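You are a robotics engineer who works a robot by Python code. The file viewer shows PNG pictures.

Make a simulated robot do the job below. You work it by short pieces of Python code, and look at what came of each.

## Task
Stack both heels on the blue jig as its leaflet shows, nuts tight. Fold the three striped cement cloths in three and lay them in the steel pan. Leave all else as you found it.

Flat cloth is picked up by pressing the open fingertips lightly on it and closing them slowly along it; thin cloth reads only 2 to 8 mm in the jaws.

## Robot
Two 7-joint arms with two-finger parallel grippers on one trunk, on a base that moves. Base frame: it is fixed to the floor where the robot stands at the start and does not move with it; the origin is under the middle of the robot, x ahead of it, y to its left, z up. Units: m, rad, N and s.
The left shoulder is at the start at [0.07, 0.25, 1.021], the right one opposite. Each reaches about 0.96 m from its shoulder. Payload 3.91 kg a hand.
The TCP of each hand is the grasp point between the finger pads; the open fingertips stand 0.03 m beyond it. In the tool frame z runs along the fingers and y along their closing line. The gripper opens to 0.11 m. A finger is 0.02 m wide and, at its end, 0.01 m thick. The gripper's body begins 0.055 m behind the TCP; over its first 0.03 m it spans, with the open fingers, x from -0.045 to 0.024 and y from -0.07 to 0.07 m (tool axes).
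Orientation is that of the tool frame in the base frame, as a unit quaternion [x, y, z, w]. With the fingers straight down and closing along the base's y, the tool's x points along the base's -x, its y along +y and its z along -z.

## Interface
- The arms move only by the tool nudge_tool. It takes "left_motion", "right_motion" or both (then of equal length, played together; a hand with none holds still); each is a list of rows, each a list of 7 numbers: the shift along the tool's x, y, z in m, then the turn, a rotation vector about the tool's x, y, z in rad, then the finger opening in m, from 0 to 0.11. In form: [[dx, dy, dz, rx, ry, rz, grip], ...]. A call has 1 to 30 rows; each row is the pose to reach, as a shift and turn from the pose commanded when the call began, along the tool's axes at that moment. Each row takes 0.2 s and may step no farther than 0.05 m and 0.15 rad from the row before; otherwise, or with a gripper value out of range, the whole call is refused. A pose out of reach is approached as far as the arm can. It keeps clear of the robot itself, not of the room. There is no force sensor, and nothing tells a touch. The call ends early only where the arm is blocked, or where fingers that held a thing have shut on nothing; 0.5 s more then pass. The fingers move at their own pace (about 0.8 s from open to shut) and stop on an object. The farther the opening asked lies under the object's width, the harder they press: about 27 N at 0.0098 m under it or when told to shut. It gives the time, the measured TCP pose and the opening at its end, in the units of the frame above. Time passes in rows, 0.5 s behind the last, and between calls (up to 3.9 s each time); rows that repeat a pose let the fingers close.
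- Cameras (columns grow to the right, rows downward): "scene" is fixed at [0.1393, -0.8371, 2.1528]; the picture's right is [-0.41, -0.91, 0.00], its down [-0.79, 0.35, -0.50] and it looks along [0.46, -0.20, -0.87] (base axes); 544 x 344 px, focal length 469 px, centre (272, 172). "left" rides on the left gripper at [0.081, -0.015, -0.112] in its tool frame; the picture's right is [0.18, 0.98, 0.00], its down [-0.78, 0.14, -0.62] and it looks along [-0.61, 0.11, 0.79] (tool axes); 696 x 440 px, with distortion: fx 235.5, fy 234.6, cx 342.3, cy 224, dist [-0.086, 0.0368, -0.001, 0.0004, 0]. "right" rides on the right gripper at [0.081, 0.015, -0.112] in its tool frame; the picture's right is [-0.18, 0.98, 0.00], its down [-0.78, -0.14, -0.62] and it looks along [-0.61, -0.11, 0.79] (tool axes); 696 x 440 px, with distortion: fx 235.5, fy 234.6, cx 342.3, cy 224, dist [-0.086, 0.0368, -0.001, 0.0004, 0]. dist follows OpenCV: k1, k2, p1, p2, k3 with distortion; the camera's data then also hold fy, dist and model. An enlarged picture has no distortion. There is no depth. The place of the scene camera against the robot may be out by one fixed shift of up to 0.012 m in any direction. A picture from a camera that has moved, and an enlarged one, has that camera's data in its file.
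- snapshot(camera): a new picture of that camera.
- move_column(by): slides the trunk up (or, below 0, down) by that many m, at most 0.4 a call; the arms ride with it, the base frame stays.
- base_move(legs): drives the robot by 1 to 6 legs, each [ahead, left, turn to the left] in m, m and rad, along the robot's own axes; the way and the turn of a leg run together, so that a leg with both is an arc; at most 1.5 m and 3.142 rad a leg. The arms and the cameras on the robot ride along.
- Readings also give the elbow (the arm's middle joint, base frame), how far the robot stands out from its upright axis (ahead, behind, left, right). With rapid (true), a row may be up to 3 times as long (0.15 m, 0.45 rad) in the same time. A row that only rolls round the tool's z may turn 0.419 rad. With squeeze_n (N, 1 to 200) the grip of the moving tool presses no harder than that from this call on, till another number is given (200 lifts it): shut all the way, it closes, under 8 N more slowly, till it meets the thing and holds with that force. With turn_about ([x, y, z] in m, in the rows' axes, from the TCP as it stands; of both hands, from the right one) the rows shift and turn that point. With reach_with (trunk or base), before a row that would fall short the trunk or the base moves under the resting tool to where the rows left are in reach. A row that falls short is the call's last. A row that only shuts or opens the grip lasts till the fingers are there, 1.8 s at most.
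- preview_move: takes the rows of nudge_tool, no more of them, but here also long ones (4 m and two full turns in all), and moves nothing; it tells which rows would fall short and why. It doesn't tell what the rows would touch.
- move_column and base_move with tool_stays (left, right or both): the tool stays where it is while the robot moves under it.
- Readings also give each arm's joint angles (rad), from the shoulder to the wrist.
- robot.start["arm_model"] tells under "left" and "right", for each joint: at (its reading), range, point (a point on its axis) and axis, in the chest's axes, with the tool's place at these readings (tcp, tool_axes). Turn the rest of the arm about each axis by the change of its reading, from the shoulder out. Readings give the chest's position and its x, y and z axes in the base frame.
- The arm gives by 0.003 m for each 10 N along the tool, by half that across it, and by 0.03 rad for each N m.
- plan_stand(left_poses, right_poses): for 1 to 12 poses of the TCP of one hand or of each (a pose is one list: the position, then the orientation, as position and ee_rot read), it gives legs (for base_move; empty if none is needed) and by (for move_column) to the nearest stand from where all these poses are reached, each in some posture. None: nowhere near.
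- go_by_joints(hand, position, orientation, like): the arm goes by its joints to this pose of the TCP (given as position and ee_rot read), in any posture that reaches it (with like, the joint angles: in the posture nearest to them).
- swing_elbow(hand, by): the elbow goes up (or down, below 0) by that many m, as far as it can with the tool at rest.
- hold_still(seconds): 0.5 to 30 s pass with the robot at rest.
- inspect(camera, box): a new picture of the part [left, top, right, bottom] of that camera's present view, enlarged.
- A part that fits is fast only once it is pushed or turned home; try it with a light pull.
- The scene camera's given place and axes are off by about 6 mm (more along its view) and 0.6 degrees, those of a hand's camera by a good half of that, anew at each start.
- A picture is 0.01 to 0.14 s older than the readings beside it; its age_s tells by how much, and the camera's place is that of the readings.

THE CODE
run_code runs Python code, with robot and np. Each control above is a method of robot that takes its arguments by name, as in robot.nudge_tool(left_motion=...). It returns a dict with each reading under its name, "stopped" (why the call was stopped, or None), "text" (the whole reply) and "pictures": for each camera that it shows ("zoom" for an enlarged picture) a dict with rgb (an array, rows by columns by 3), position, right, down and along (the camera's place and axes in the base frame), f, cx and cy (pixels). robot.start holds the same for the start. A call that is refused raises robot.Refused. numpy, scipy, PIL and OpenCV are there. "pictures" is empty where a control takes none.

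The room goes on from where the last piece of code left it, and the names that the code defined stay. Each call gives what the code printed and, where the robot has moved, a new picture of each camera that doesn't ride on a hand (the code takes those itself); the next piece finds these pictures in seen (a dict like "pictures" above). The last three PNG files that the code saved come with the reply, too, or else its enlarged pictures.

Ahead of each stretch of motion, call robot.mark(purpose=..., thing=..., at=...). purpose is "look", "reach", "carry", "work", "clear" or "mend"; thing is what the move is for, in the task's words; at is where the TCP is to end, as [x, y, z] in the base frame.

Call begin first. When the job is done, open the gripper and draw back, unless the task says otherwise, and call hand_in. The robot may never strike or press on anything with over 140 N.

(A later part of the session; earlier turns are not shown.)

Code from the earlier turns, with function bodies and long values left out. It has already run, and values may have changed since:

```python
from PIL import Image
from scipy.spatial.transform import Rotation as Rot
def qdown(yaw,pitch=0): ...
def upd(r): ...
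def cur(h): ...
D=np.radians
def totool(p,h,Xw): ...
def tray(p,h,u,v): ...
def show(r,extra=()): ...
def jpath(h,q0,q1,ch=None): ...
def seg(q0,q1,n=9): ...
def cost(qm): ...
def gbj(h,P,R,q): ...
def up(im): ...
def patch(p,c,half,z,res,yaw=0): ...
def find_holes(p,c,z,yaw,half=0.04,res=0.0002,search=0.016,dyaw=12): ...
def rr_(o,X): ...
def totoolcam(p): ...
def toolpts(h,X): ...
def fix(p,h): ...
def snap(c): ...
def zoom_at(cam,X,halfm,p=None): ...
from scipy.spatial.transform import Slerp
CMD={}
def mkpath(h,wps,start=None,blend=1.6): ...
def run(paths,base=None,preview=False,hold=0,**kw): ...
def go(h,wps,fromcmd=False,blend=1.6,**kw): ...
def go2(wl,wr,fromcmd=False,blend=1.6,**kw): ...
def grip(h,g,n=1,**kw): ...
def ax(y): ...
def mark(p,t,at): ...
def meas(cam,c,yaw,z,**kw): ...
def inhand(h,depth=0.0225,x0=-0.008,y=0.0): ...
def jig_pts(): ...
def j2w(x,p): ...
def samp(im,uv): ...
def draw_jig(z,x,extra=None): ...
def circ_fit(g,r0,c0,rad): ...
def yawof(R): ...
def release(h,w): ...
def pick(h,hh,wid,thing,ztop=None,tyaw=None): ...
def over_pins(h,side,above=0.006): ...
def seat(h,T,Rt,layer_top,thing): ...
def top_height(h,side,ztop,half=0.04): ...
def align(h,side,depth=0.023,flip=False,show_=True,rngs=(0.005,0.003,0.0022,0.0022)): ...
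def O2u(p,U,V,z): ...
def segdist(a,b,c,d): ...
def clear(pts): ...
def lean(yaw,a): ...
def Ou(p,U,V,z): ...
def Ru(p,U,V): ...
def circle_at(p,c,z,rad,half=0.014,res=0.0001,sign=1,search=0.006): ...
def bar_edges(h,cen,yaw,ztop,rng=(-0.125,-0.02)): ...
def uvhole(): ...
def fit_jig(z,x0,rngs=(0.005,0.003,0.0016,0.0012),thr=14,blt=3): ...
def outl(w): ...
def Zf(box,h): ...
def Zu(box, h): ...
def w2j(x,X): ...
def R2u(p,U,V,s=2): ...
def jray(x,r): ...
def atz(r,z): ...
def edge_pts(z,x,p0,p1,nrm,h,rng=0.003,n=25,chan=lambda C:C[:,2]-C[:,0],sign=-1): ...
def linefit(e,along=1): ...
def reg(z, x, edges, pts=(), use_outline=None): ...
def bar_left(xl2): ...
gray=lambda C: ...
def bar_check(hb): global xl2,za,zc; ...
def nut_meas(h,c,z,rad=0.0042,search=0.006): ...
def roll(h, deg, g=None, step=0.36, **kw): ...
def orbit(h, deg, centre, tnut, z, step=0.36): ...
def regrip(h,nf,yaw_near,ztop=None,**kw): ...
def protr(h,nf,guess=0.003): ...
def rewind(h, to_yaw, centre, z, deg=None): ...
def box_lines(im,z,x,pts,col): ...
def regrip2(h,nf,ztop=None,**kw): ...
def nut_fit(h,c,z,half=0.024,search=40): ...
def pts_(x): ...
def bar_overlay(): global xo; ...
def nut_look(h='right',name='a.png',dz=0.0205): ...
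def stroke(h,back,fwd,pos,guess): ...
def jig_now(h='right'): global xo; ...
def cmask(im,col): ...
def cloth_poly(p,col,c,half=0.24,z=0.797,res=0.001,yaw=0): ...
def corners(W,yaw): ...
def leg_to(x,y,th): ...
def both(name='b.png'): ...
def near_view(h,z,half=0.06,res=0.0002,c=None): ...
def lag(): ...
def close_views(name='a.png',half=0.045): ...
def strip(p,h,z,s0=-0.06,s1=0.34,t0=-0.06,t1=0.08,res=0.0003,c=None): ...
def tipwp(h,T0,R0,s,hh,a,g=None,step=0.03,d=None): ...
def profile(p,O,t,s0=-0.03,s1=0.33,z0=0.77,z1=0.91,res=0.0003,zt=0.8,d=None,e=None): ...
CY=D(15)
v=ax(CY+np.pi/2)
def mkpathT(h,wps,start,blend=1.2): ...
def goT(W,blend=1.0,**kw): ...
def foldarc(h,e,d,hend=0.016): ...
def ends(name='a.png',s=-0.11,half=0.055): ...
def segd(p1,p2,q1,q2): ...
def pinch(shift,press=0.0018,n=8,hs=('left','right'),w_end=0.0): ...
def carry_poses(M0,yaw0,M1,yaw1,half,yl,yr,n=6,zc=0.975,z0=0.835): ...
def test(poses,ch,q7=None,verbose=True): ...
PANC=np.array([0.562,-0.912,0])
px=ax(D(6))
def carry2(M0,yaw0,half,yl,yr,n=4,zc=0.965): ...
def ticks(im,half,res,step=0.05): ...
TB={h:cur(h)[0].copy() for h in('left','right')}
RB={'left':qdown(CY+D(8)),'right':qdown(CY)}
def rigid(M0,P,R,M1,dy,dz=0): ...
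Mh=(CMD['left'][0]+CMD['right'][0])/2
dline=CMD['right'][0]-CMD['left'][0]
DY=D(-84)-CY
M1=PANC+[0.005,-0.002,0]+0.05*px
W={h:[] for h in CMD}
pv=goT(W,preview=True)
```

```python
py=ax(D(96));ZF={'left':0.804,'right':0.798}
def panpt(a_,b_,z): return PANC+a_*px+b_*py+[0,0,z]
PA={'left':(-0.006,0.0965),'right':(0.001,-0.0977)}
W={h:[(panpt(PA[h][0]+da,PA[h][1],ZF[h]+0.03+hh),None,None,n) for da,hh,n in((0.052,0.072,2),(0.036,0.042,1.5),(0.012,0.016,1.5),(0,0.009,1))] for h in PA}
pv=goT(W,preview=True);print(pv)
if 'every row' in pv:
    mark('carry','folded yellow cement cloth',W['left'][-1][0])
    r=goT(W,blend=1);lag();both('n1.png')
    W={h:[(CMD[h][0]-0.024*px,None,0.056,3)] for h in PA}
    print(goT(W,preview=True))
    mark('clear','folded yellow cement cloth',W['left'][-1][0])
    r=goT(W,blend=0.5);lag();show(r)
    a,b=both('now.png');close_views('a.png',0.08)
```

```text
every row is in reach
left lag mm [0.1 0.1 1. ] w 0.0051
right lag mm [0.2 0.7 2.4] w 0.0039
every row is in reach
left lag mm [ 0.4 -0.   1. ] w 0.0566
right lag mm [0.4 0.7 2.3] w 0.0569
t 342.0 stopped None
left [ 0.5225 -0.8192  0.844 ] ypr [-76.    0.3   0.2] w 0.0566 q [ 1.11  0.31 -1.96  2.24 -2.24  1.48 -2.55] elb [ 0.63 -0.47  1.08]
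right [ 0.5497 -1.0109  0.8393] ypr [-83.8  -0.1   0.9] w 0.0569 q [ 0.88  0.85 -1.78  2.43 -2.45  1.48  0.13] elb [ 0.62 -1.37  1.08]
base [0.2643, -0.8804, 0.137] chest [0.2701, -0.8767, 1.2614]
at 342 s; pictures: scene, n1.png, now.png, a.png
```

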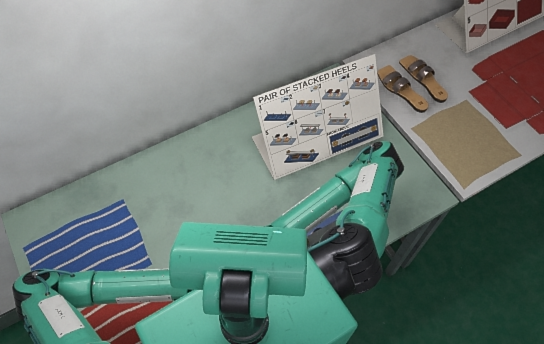

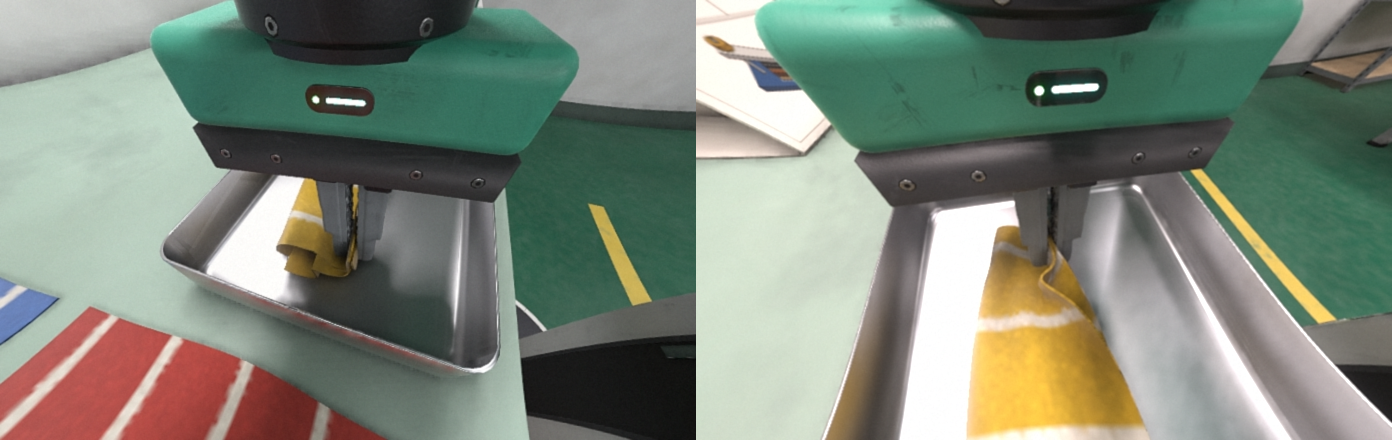

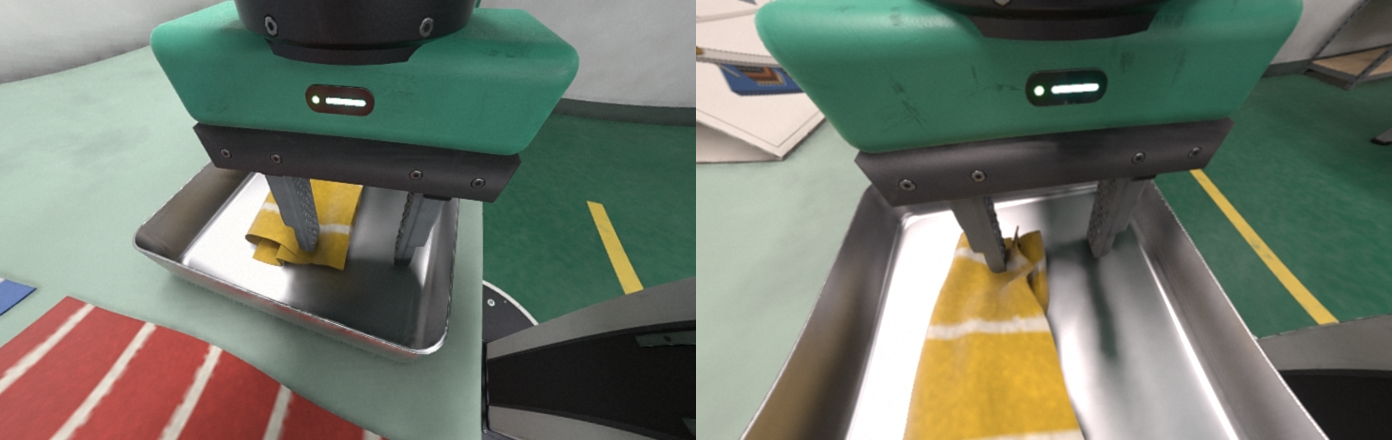

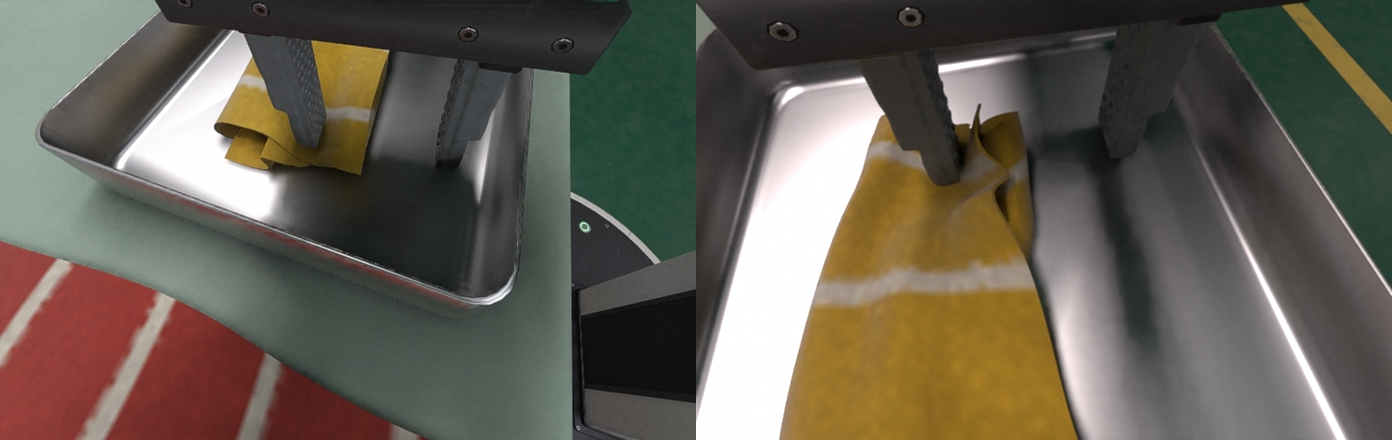

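```python
mark('clear','folded yellow cement cloth',cur('left')[0]+[0,0,0.07])
r=upd(robot.move_column(by=0.07));show(r)
for h in CMD: CMD[h]=cur(h)
a,b=both('now.png');close_views('a.png',0.09)
Image.fromarray(np.hstack([ticks(patch(a,PANC,0.17,0.812,0.0005,D(6))[0],0.17,0.0005),ticks(patch(b,PANC,0.17,0.807,0.0005,D(6))[0],0.17,0.0005)])).save('s.png')
```

```text
t 343.4 stopped None
left [ 0.5227 -0.8194  0.9135] ypr [-75.9   0.4   0.1] w 0.0566 q [ 1.11  0.31 -1.95  2.24 -2.24  1.48 -2.56] elb [ 0.63 -0.47  1.15]
right [ 0.5493 -1.0118  0.9065] ypr [-83.8   0.2   0. ] w 0.0566 q [ 0.89  0.85 -1.79  2.42 -2.43  1.46  0.13] elb [ 0.62 -1.37  1.15]
base [0.2643, -0.8804, 0.137] chest [0.2707, -0.8773, 1.3313]
at 343 s; pictures: scene, now.png, a.png, s.png
```

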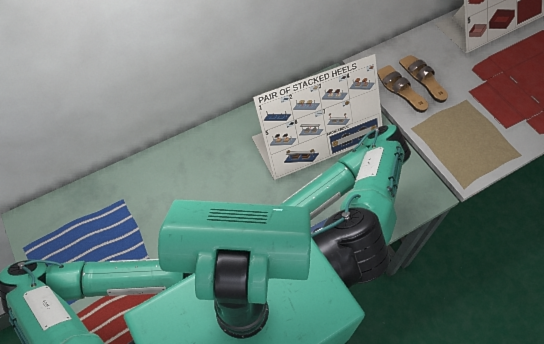

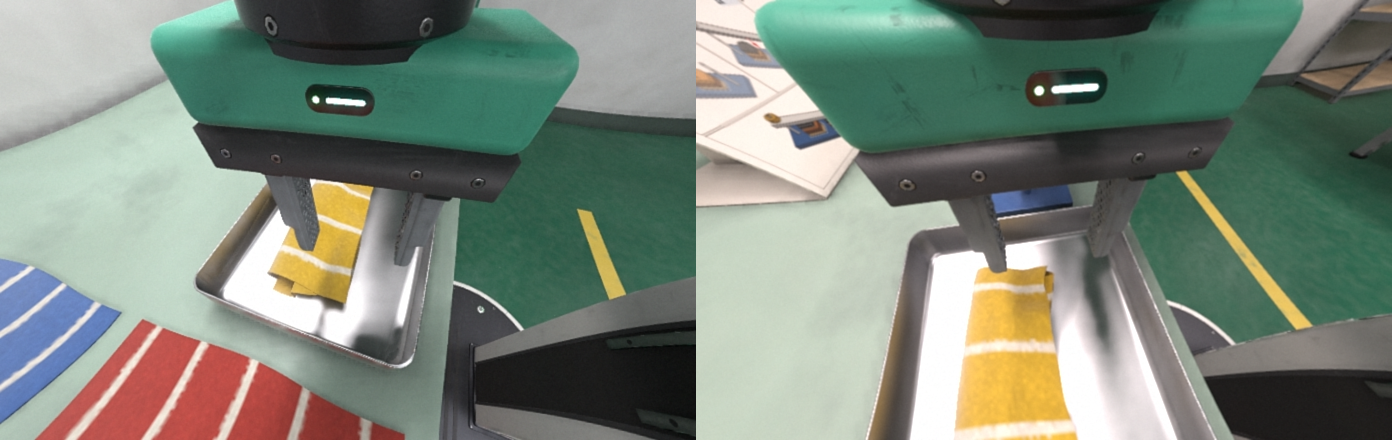

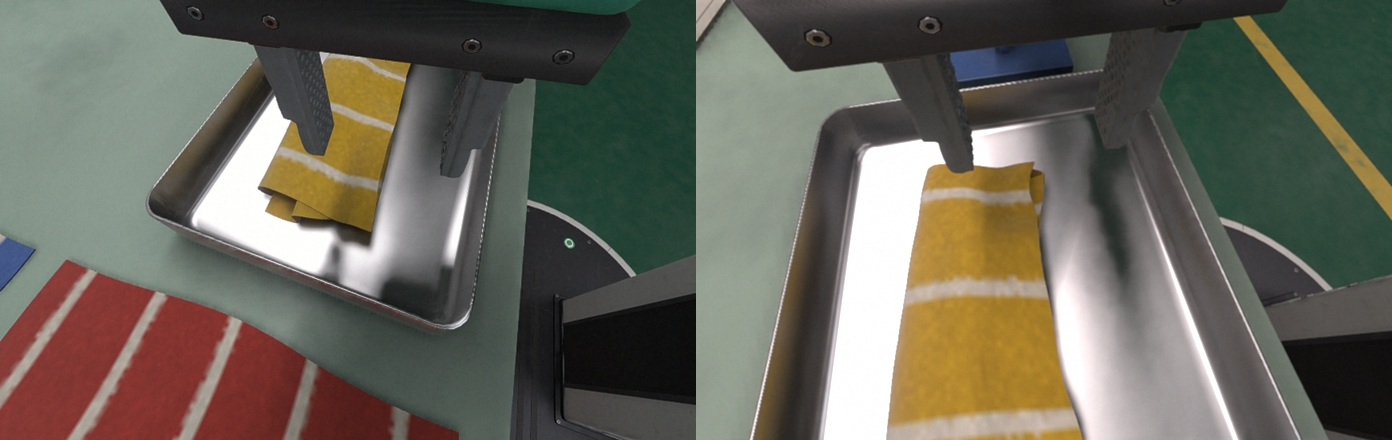

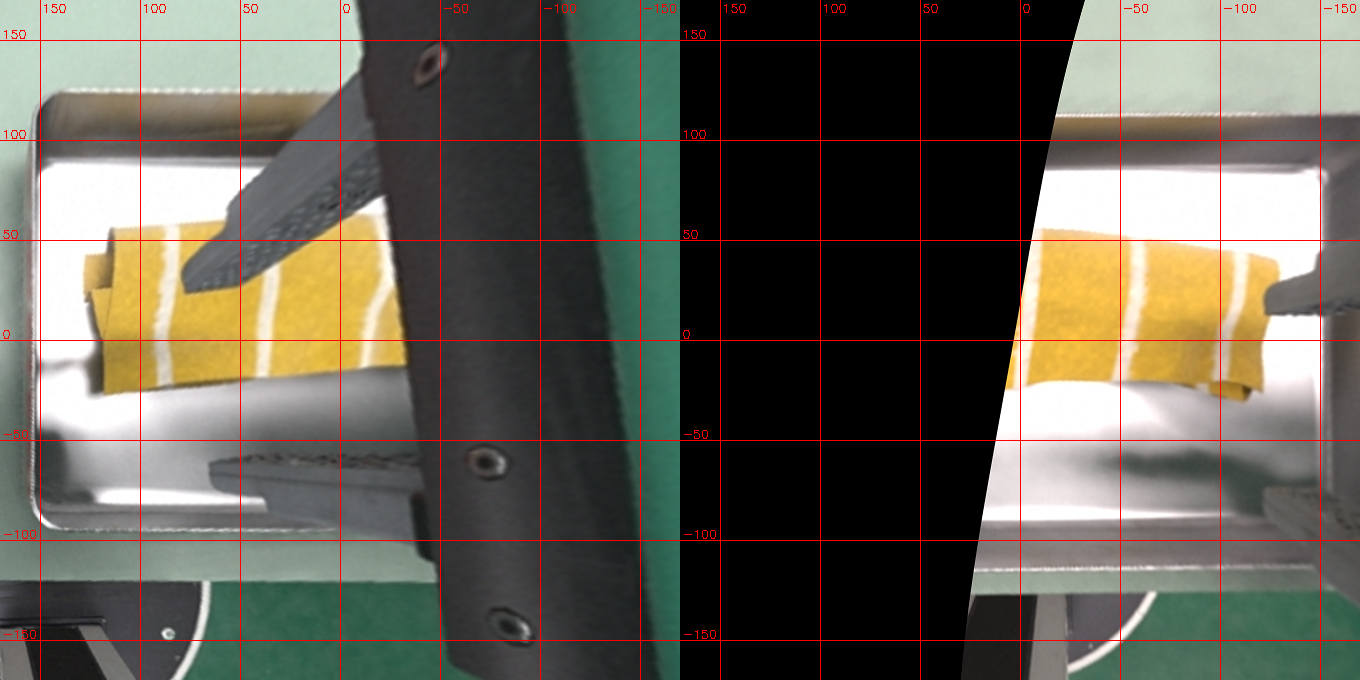

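```python
zl=zoom_at('left',panpt(0.015,0.115,0.812),0.04);zr=zoom_at('right',panpt(0.0,-0.11,0.808),0.04)
Image.fromarray(up(zl['rgb'])).resize((1392,880),Image.LANCZOS).save('a.png');Image.fromarray(up(zr['rgb'])).resize((1392,880),Image.LANCZOS).save('b.png')
```

```text
at 343 s; pictures: a.png, b.png
```

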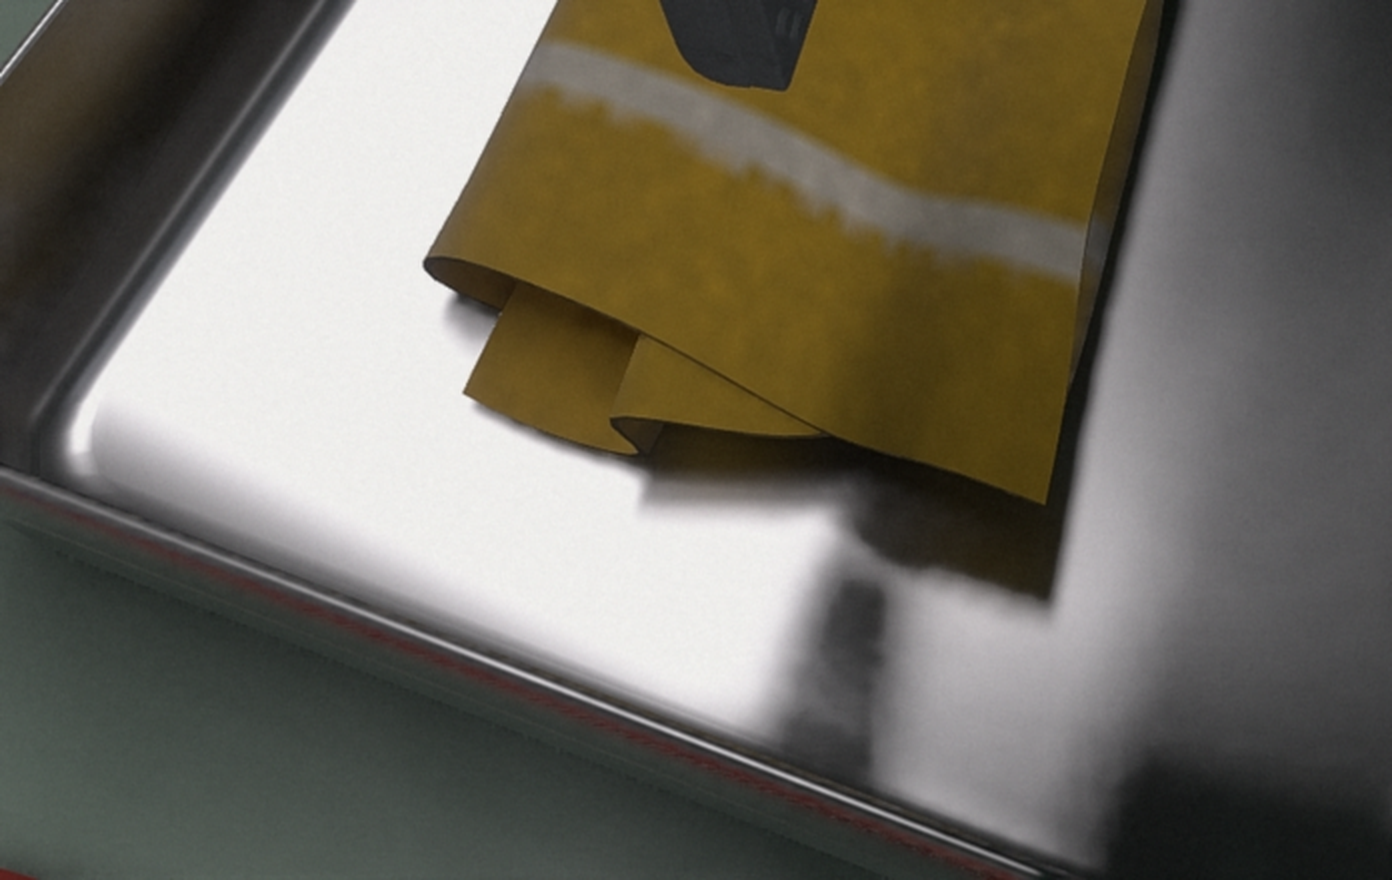

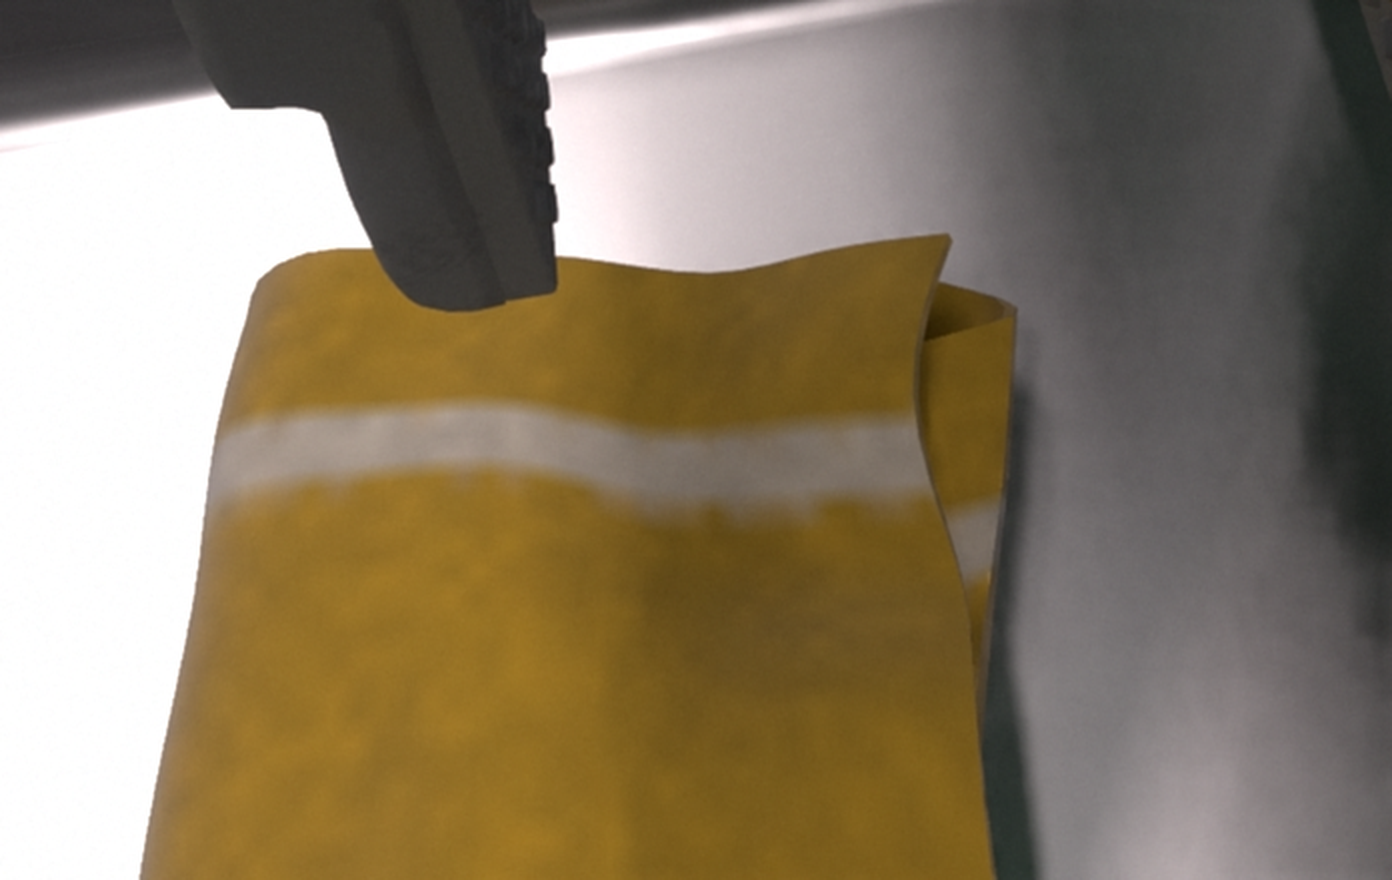

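```python
RB={'left':qdown(D(6)),'right':qdown(D(-174))}
PB={'left':panpt(0.043,0.086,0),'right':panpt(0.032,-0.097,0)};ZC={'left':0.8375,'right':0.832}
W={}
for h in PB:
    e1=PB[h]+[0,0,ZC[h]+0.035];mid=Slerp([0,1],Rot.from_quat([CMD[h][1].as_quat(),RB[h].as_quat()]))(0.5)
    W[h]=[((CMD[h][0]+e1)/2+[0,0,0.012],mid,0.05,6),(e1,RB[h],0.044,6),(PB[h]+[0,0,ZC[h]+0.009],None,None,1.3),(PB[h]+[0,0,ZC[h]],None,None,2)]
pv=goT(W,preview=True);print(pv)
if 'every row' in pv:
    mark('mend','folded yellow cement cloth: straighten the tucked edge',W['left'][-1][0])
    r=goT(W,blend=1);lag();show(r)
    a,b=both('now.png');close_views('a.png',0.06)
```

```text
every row is in reach
left lag mm [-0.9 -0.6  2.8] w 0.0445
right lag mm [0.2 1.1 6.6] w 0.0425
t 347.0 stopped None
left [ 0.5949 -0.8226  0.8403] ypr [ 5.5 -0.1 -0.5] w 0.0445 q [ 0.81  0.38 -1.67  1.96 -2.38  1.5  -1.54] elb [ 0.56 -0.45  1.07]
right [ 0.6042 -1.004   0.8386] ypr [-174.3    0.    -0.8] w 0.0425 q [ 0.57  0.82 -1.44  2.17 -2.48  1.43  1.39] elb [ 0.56 -1.37  1.09]
base [0.2643, -0.8804, 0.137] chest [0.2686, -0.8771, 1.3318]
at 347 s; pictures: scene, now.png, a.png
```

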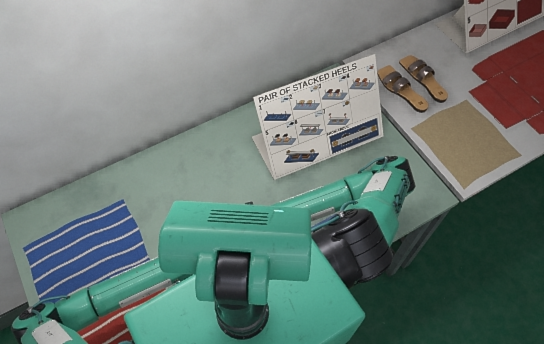

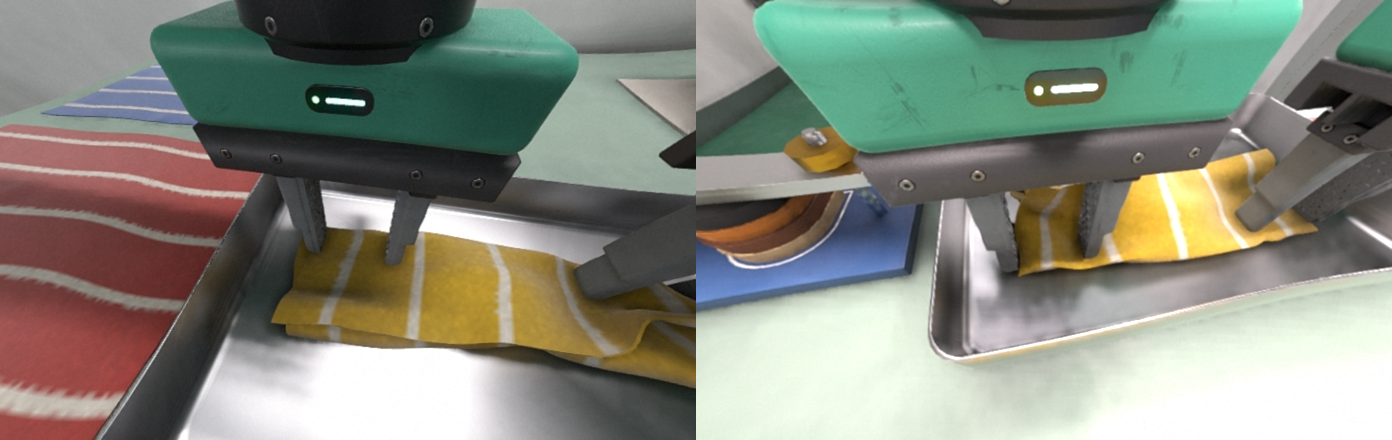

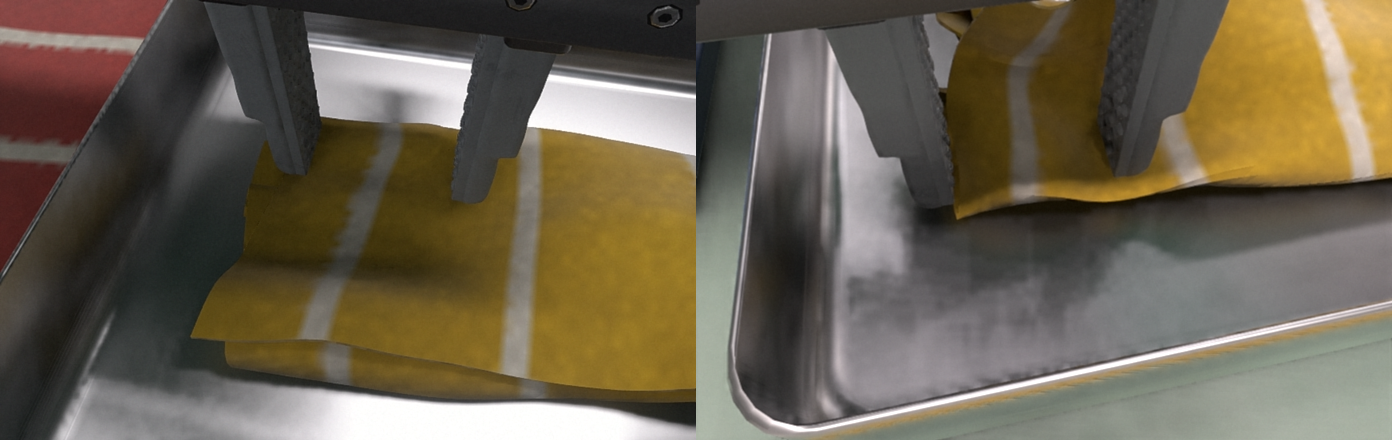

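```python
Pr=cur('right')[0];Pc=CMD['right'][0]
W={'right':[(np.r_[Pc[:2],Pr[2]+0.007],None,None,1.2),(np.r_[Pc[:2],Pr[2]+0.007]+0.009*py,None,None,1),(np.r_[Pc[:2],Pr[2]-0.002]+0.009*py,None,None,1.5)]}
mark('mend','folded yellow cement cloth: straighten the tucked edge',W['right'][-1][0])
r=goT(W,blend=0.3);lag();close_views('n1.png',0.05)
r=pinch({'left':-0.018*py,'right':0.018*py},press={'left':0.002,'right':0.002})
a,b=both('now.png');close_views('a.png',0.045)
```

```text
left lag mm [-0.4 -0.7  2.5] w 0.0445
right lag mm [-0.1  0.5  2.7] w 0.0421
left lag mm [-0.6 -0.5  2.3] w 0.0023
right lag mm [-0.   0.1  2.4] w 0.007
at 350 s; pictures: scene, n1.png, now.png, a.png
```

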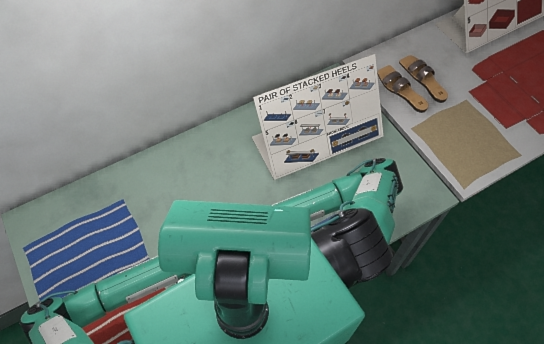

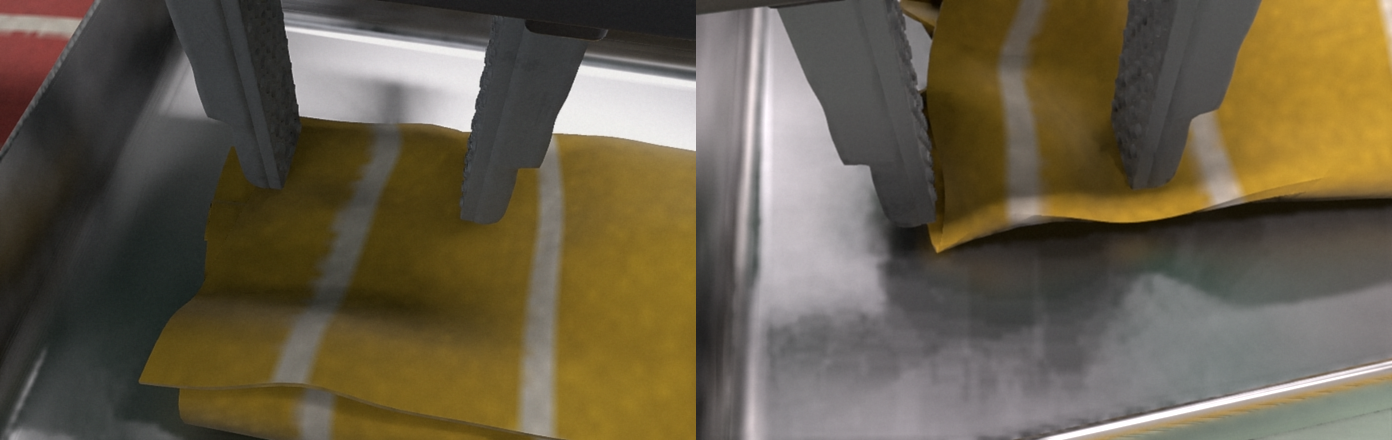

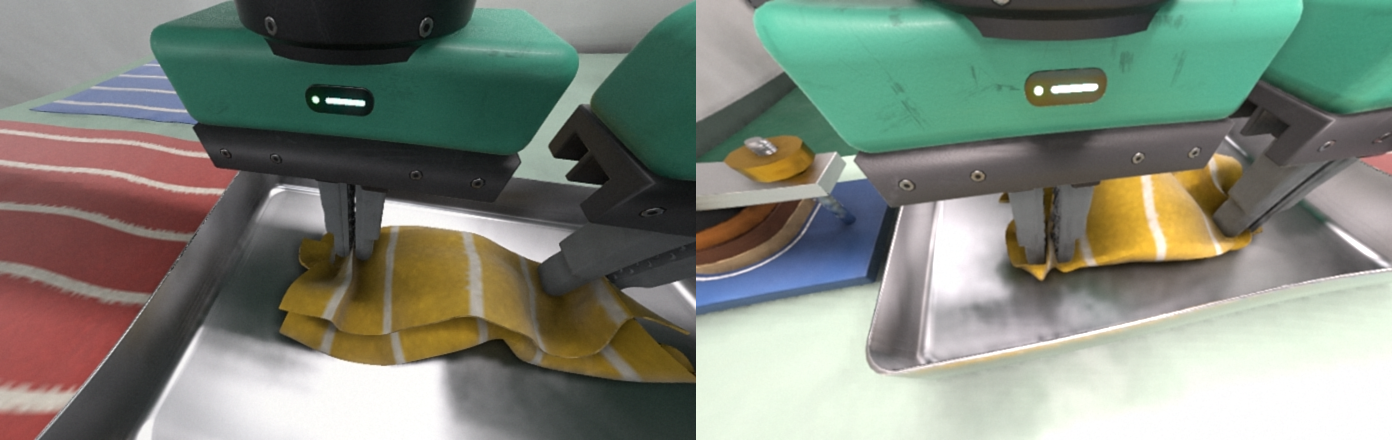

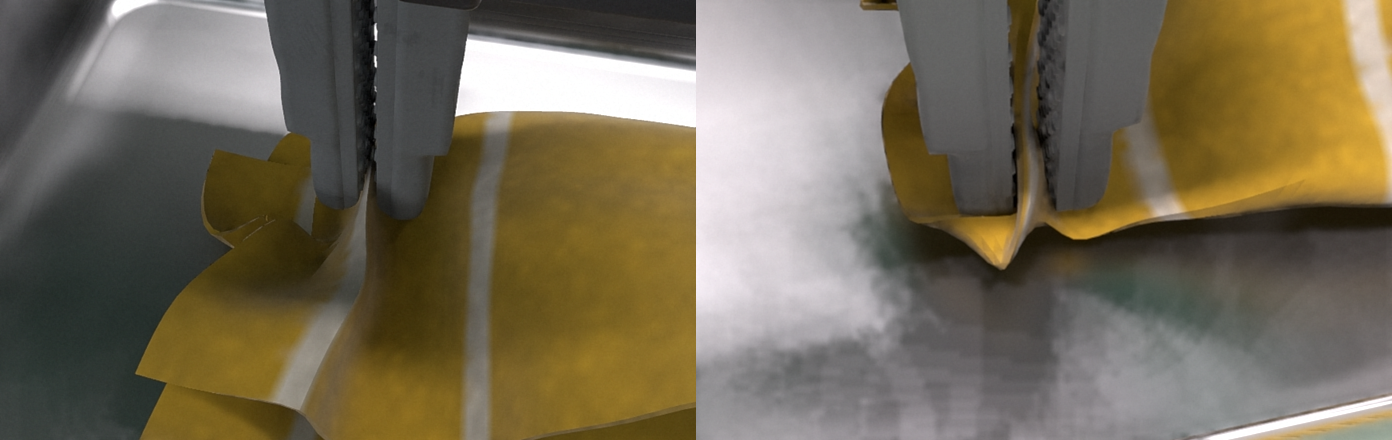

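```python
Pl=cur('left')[0];Pc=CMD['left'][0];ZL=Pl[2]
W={'left':[(np.r_[Pc[:2],ZL-0.0003]+0.017*py,None,0.044,4),(np.r_[Pc[:2],ZL]+0.017*py,None,0.044,0.7),(np.r_[Pc[:2],ZL+0.012]+0.021*py,None,0.044,1.2)]}
mark('mend','folded yellow cement cloth: grip all layers',W['left'][-1][0])
r=goT(W,blend=0.3);lag();print(ZL,(cur('left')[0]-PANC)@px,(cur('left')[0]-PANC)@py)
a,b=both('now.png');close_views('a.png',0.05)
zl=zoom_at('left',panpt(0.03,0.10,0.81),0.055)
Image.fromarray(ticks(patch(zl,panpt(0.03,0.10,0),0.06,0.809,0.00015,D(6))[0],0.06,0.00015,0.01)).save('s.png')
```

```text
left lag mm [-0.2 -0.   0.1] w 0.0437
right lag mm [0.1 0.2 2.4] w 0.007
0.8403 0.04283872619965528 0.08900973844243663
at 352 s; pictures: scene, now.png, a.png, s.png
```

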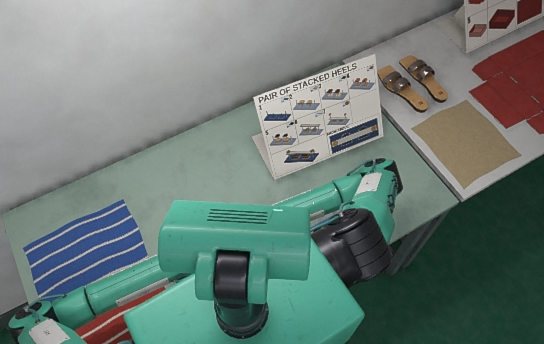

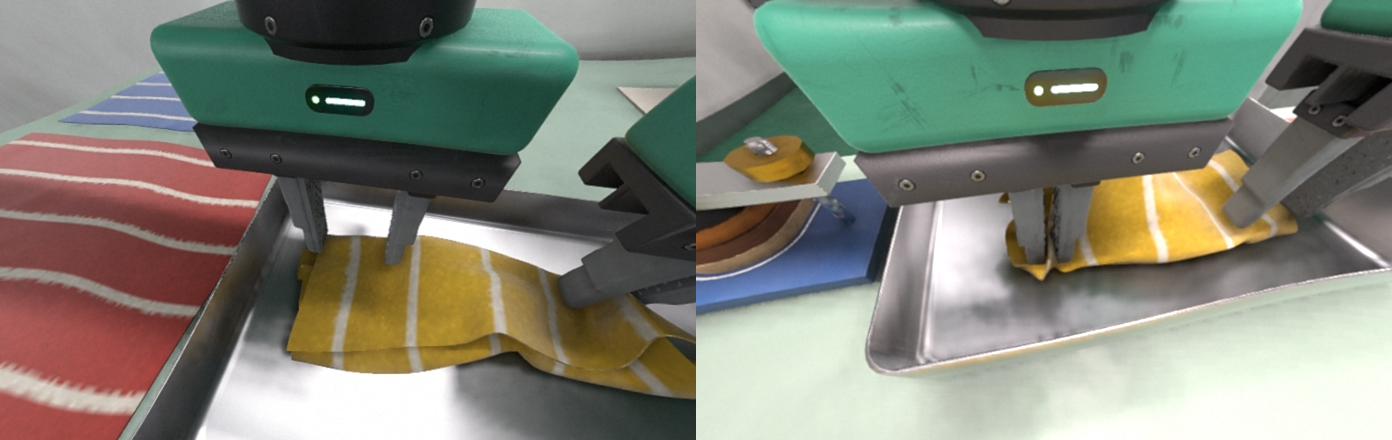

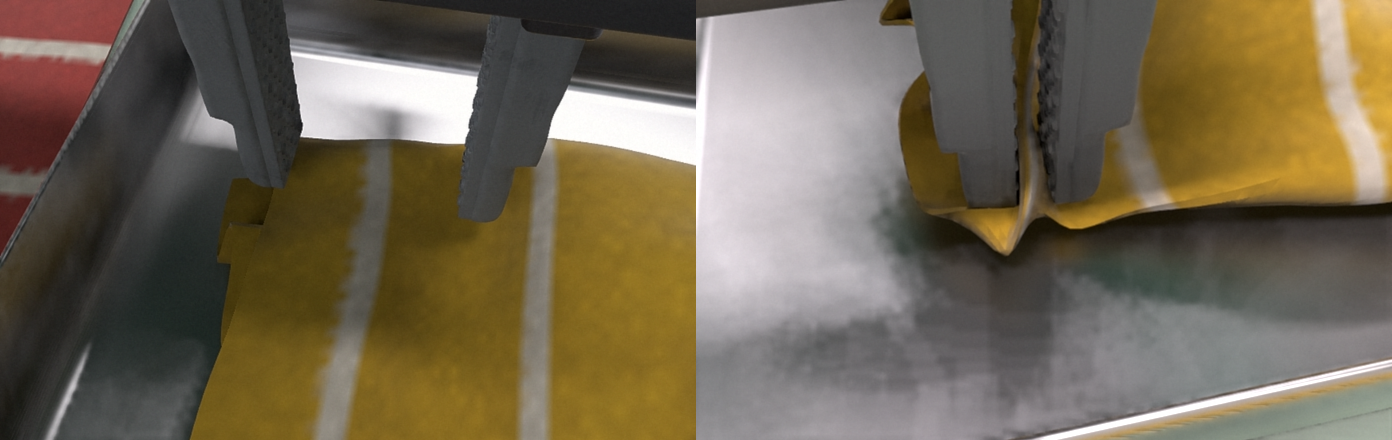

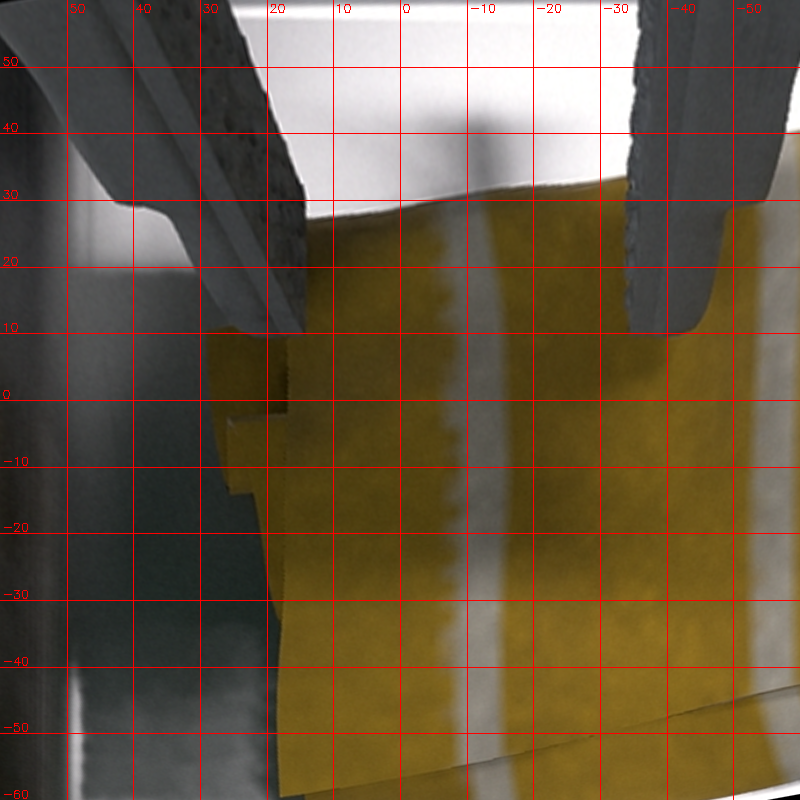

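```python
Image.fromarray(np.hstack([ticks(patch(a,PANC,0.16,0.810,0.0005,D(6))[0],0.16,0.0005),ticks(patch(b,PANC,0.16,0.808,0.0005,D(6))[0],0.16,0.0005)])).save('s.png')
zl=zoom_at('left',panpt(-0.03,0.03,0.81),0.07);Image.fromarray(up(zl['rgb'])).resize((1392,880),Image.LANCZOS).save('a.png')
```

```text
at 352 s; pictures: s.png, a.png
```

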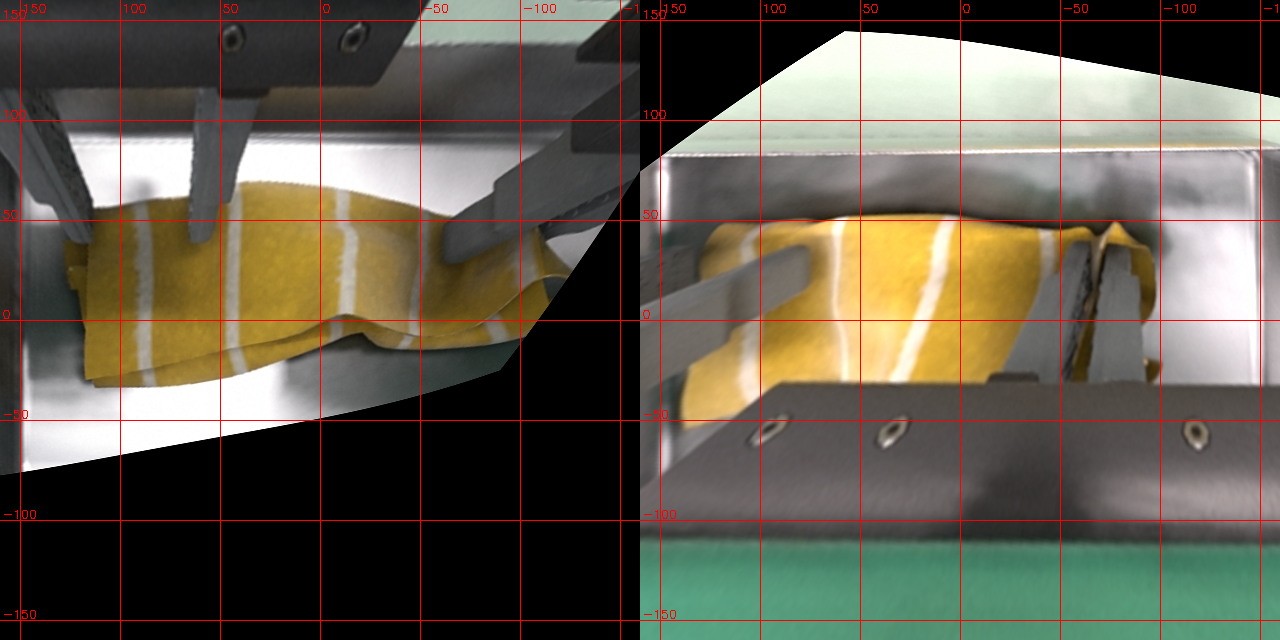

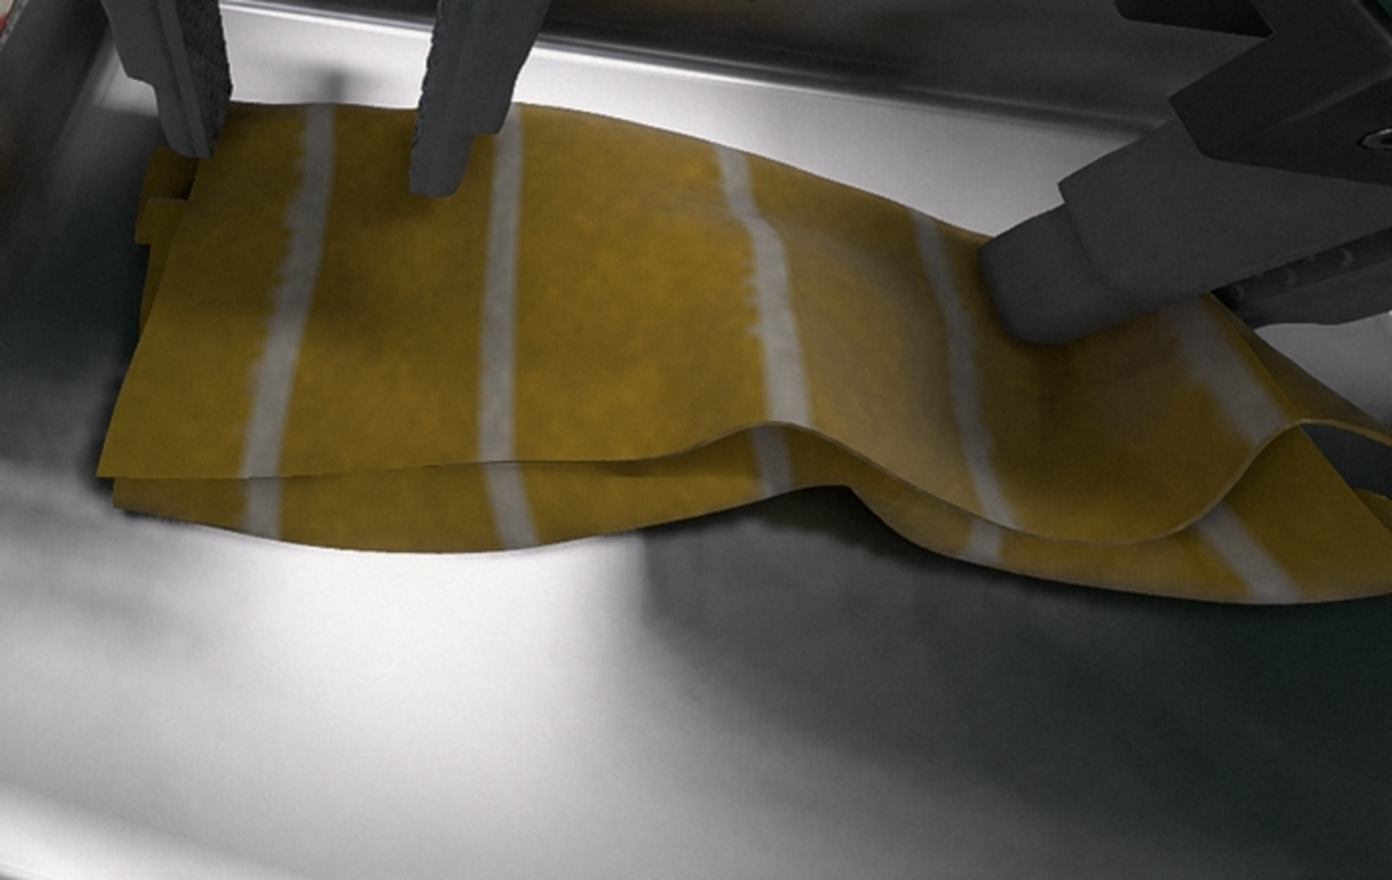

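```python
Tl=panpt(0.040,0.097,ZL-0.03)
W={'left':[tipwp('left',Tl,RB['left'],0,0.008,2,0.046,1.2,d=py),tipwp('left',Tl,RB['left'],0,-0.003,2,None,2,d=py)]}
mark('mend','folded yellow cement cloth: grip all layers',W['left'][-1][0])
r=goT(W,blend=0.4);lag();close_views('n1.png',0.045)
r=pinch({'left':-0.018*py},press=0.0016,hs=('left',))
a,b=both('now.png');close_views('a.png',0.045)
```

```text
left lag mm [-0.5 -0.2  1.6] w 0.0437
right lag mm [0.1 0.4 2.4] w 0.007
left lag mm [-0.3  0.5  2.9] w 0.0086
right lag mm [0.1 0.4 2.4] w 0.007
at 356 s; pictures: scene, n1.png, now.png, a.png
```

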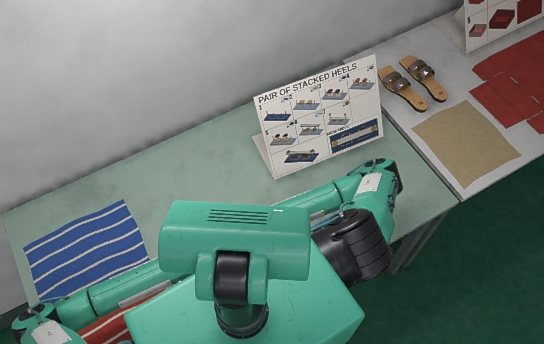

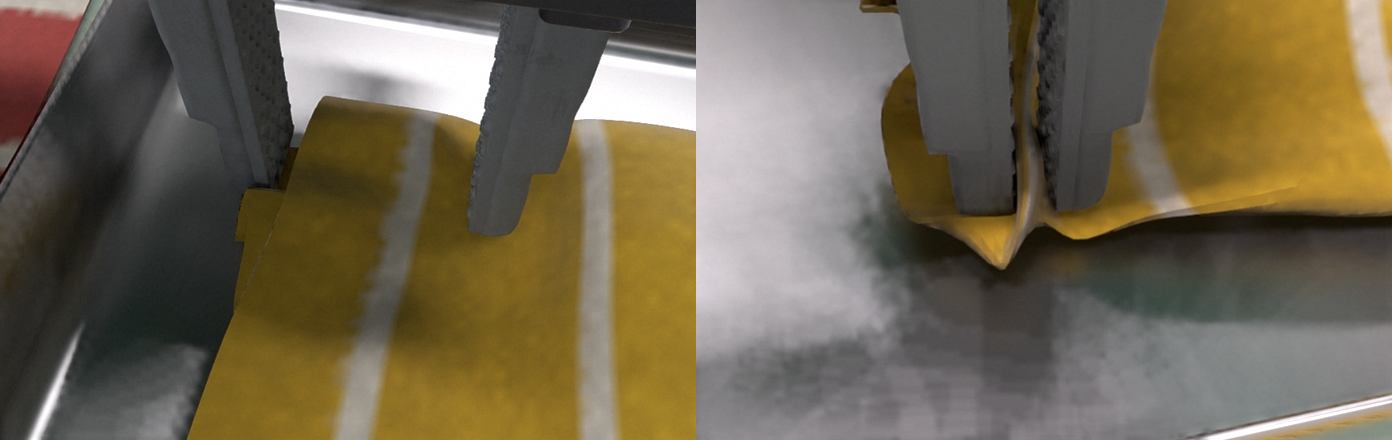

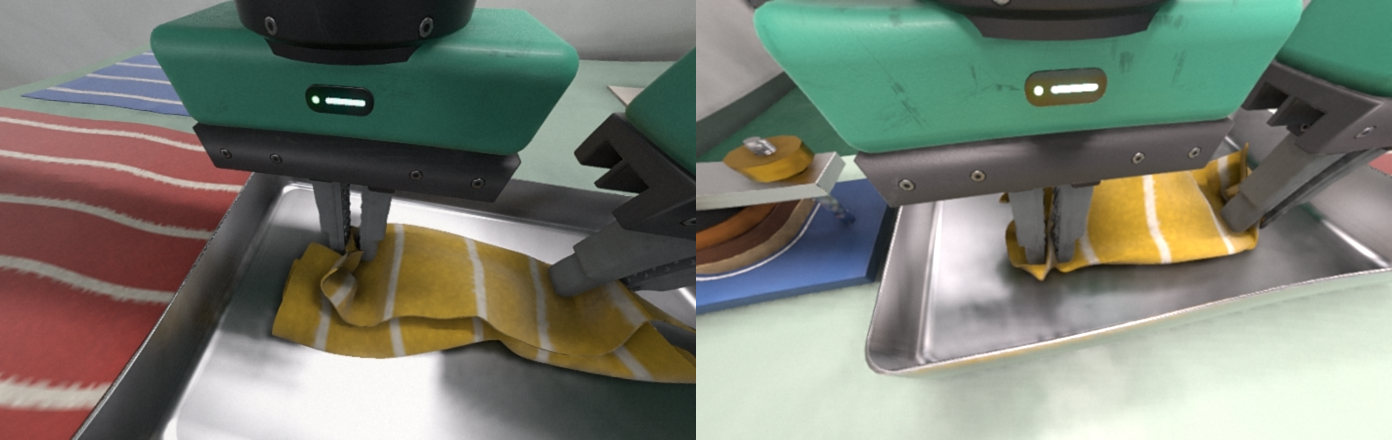

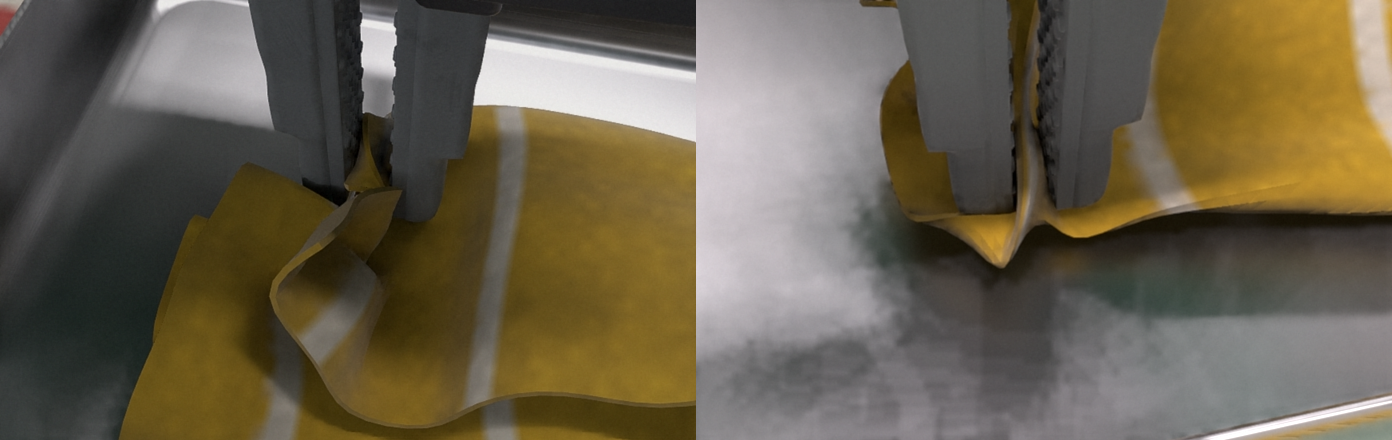

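```python
TB={h:cur(h)[0].copy() for h in('left','right')};print({h:(round((TB[h]-PANC)@px,4),round((TB[h]-PANC)@py,4),TB[h][2]) for h in TB})
sg={'left':1,'right':-1}
W={h:[(TB[h]+[0,0,0.035]-0.006*px+sg[h]*0.002*py,RB[h],None,2),(TB[h]+[0,0,0.08]-0.035*px+sg[h]*0.003*py,None,None,2),(TB[h]+[0,0,0.12]-0.06*px+sg[h]*0.003*py,None,None,2)] for h in TB}
pv=goT(W,preview=True);print(pv)
if 'every row' in pv:
    mark('mend','folded yellow cement cloth: straighten the tucked edge',W['left'][-1][0])
    r=goT(W,blend=1);lag();show(r)
    a,b=both('now.png');close_views('a.png',0.09)
```

```text
{'left': (np.float64(0.0397), np.float64(0.0806), np.float64(0.8402)), 'right': (np.float64(0.0321), np.float64(-0.0696), np.float64(0.8397))}
every row is in reach
left lag mm [-0.3  0.3  0.4] w 0.0074
right lag mm [-0.1  0.6  0.1] w 0.0031
t 357.8 stopped None
left [ 0.5328 -0.8307  0.9606] ypr [ 5.8  0.  -0.3] w 0.0074 q [ 0.89  0.34 -1.62  2.28 -2.25  1.77 -1.28] elb [ 0.58 -0.47  1.09]
right [ 0.5417 -0.9866  0.9598] ypr [-174.2   -0.1   -0.1] w 0.0031 q [ 0.64  0.76 -1.42  2.51 -2.38  1.77  1.64] elb [ 0.59 -1.35  1.09]
base [0.2643, -0.8804, 0.137] chest [0.2705, -0.8771, 1.3321]
at 358 s; pictures: scene, now.png, a.png
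```

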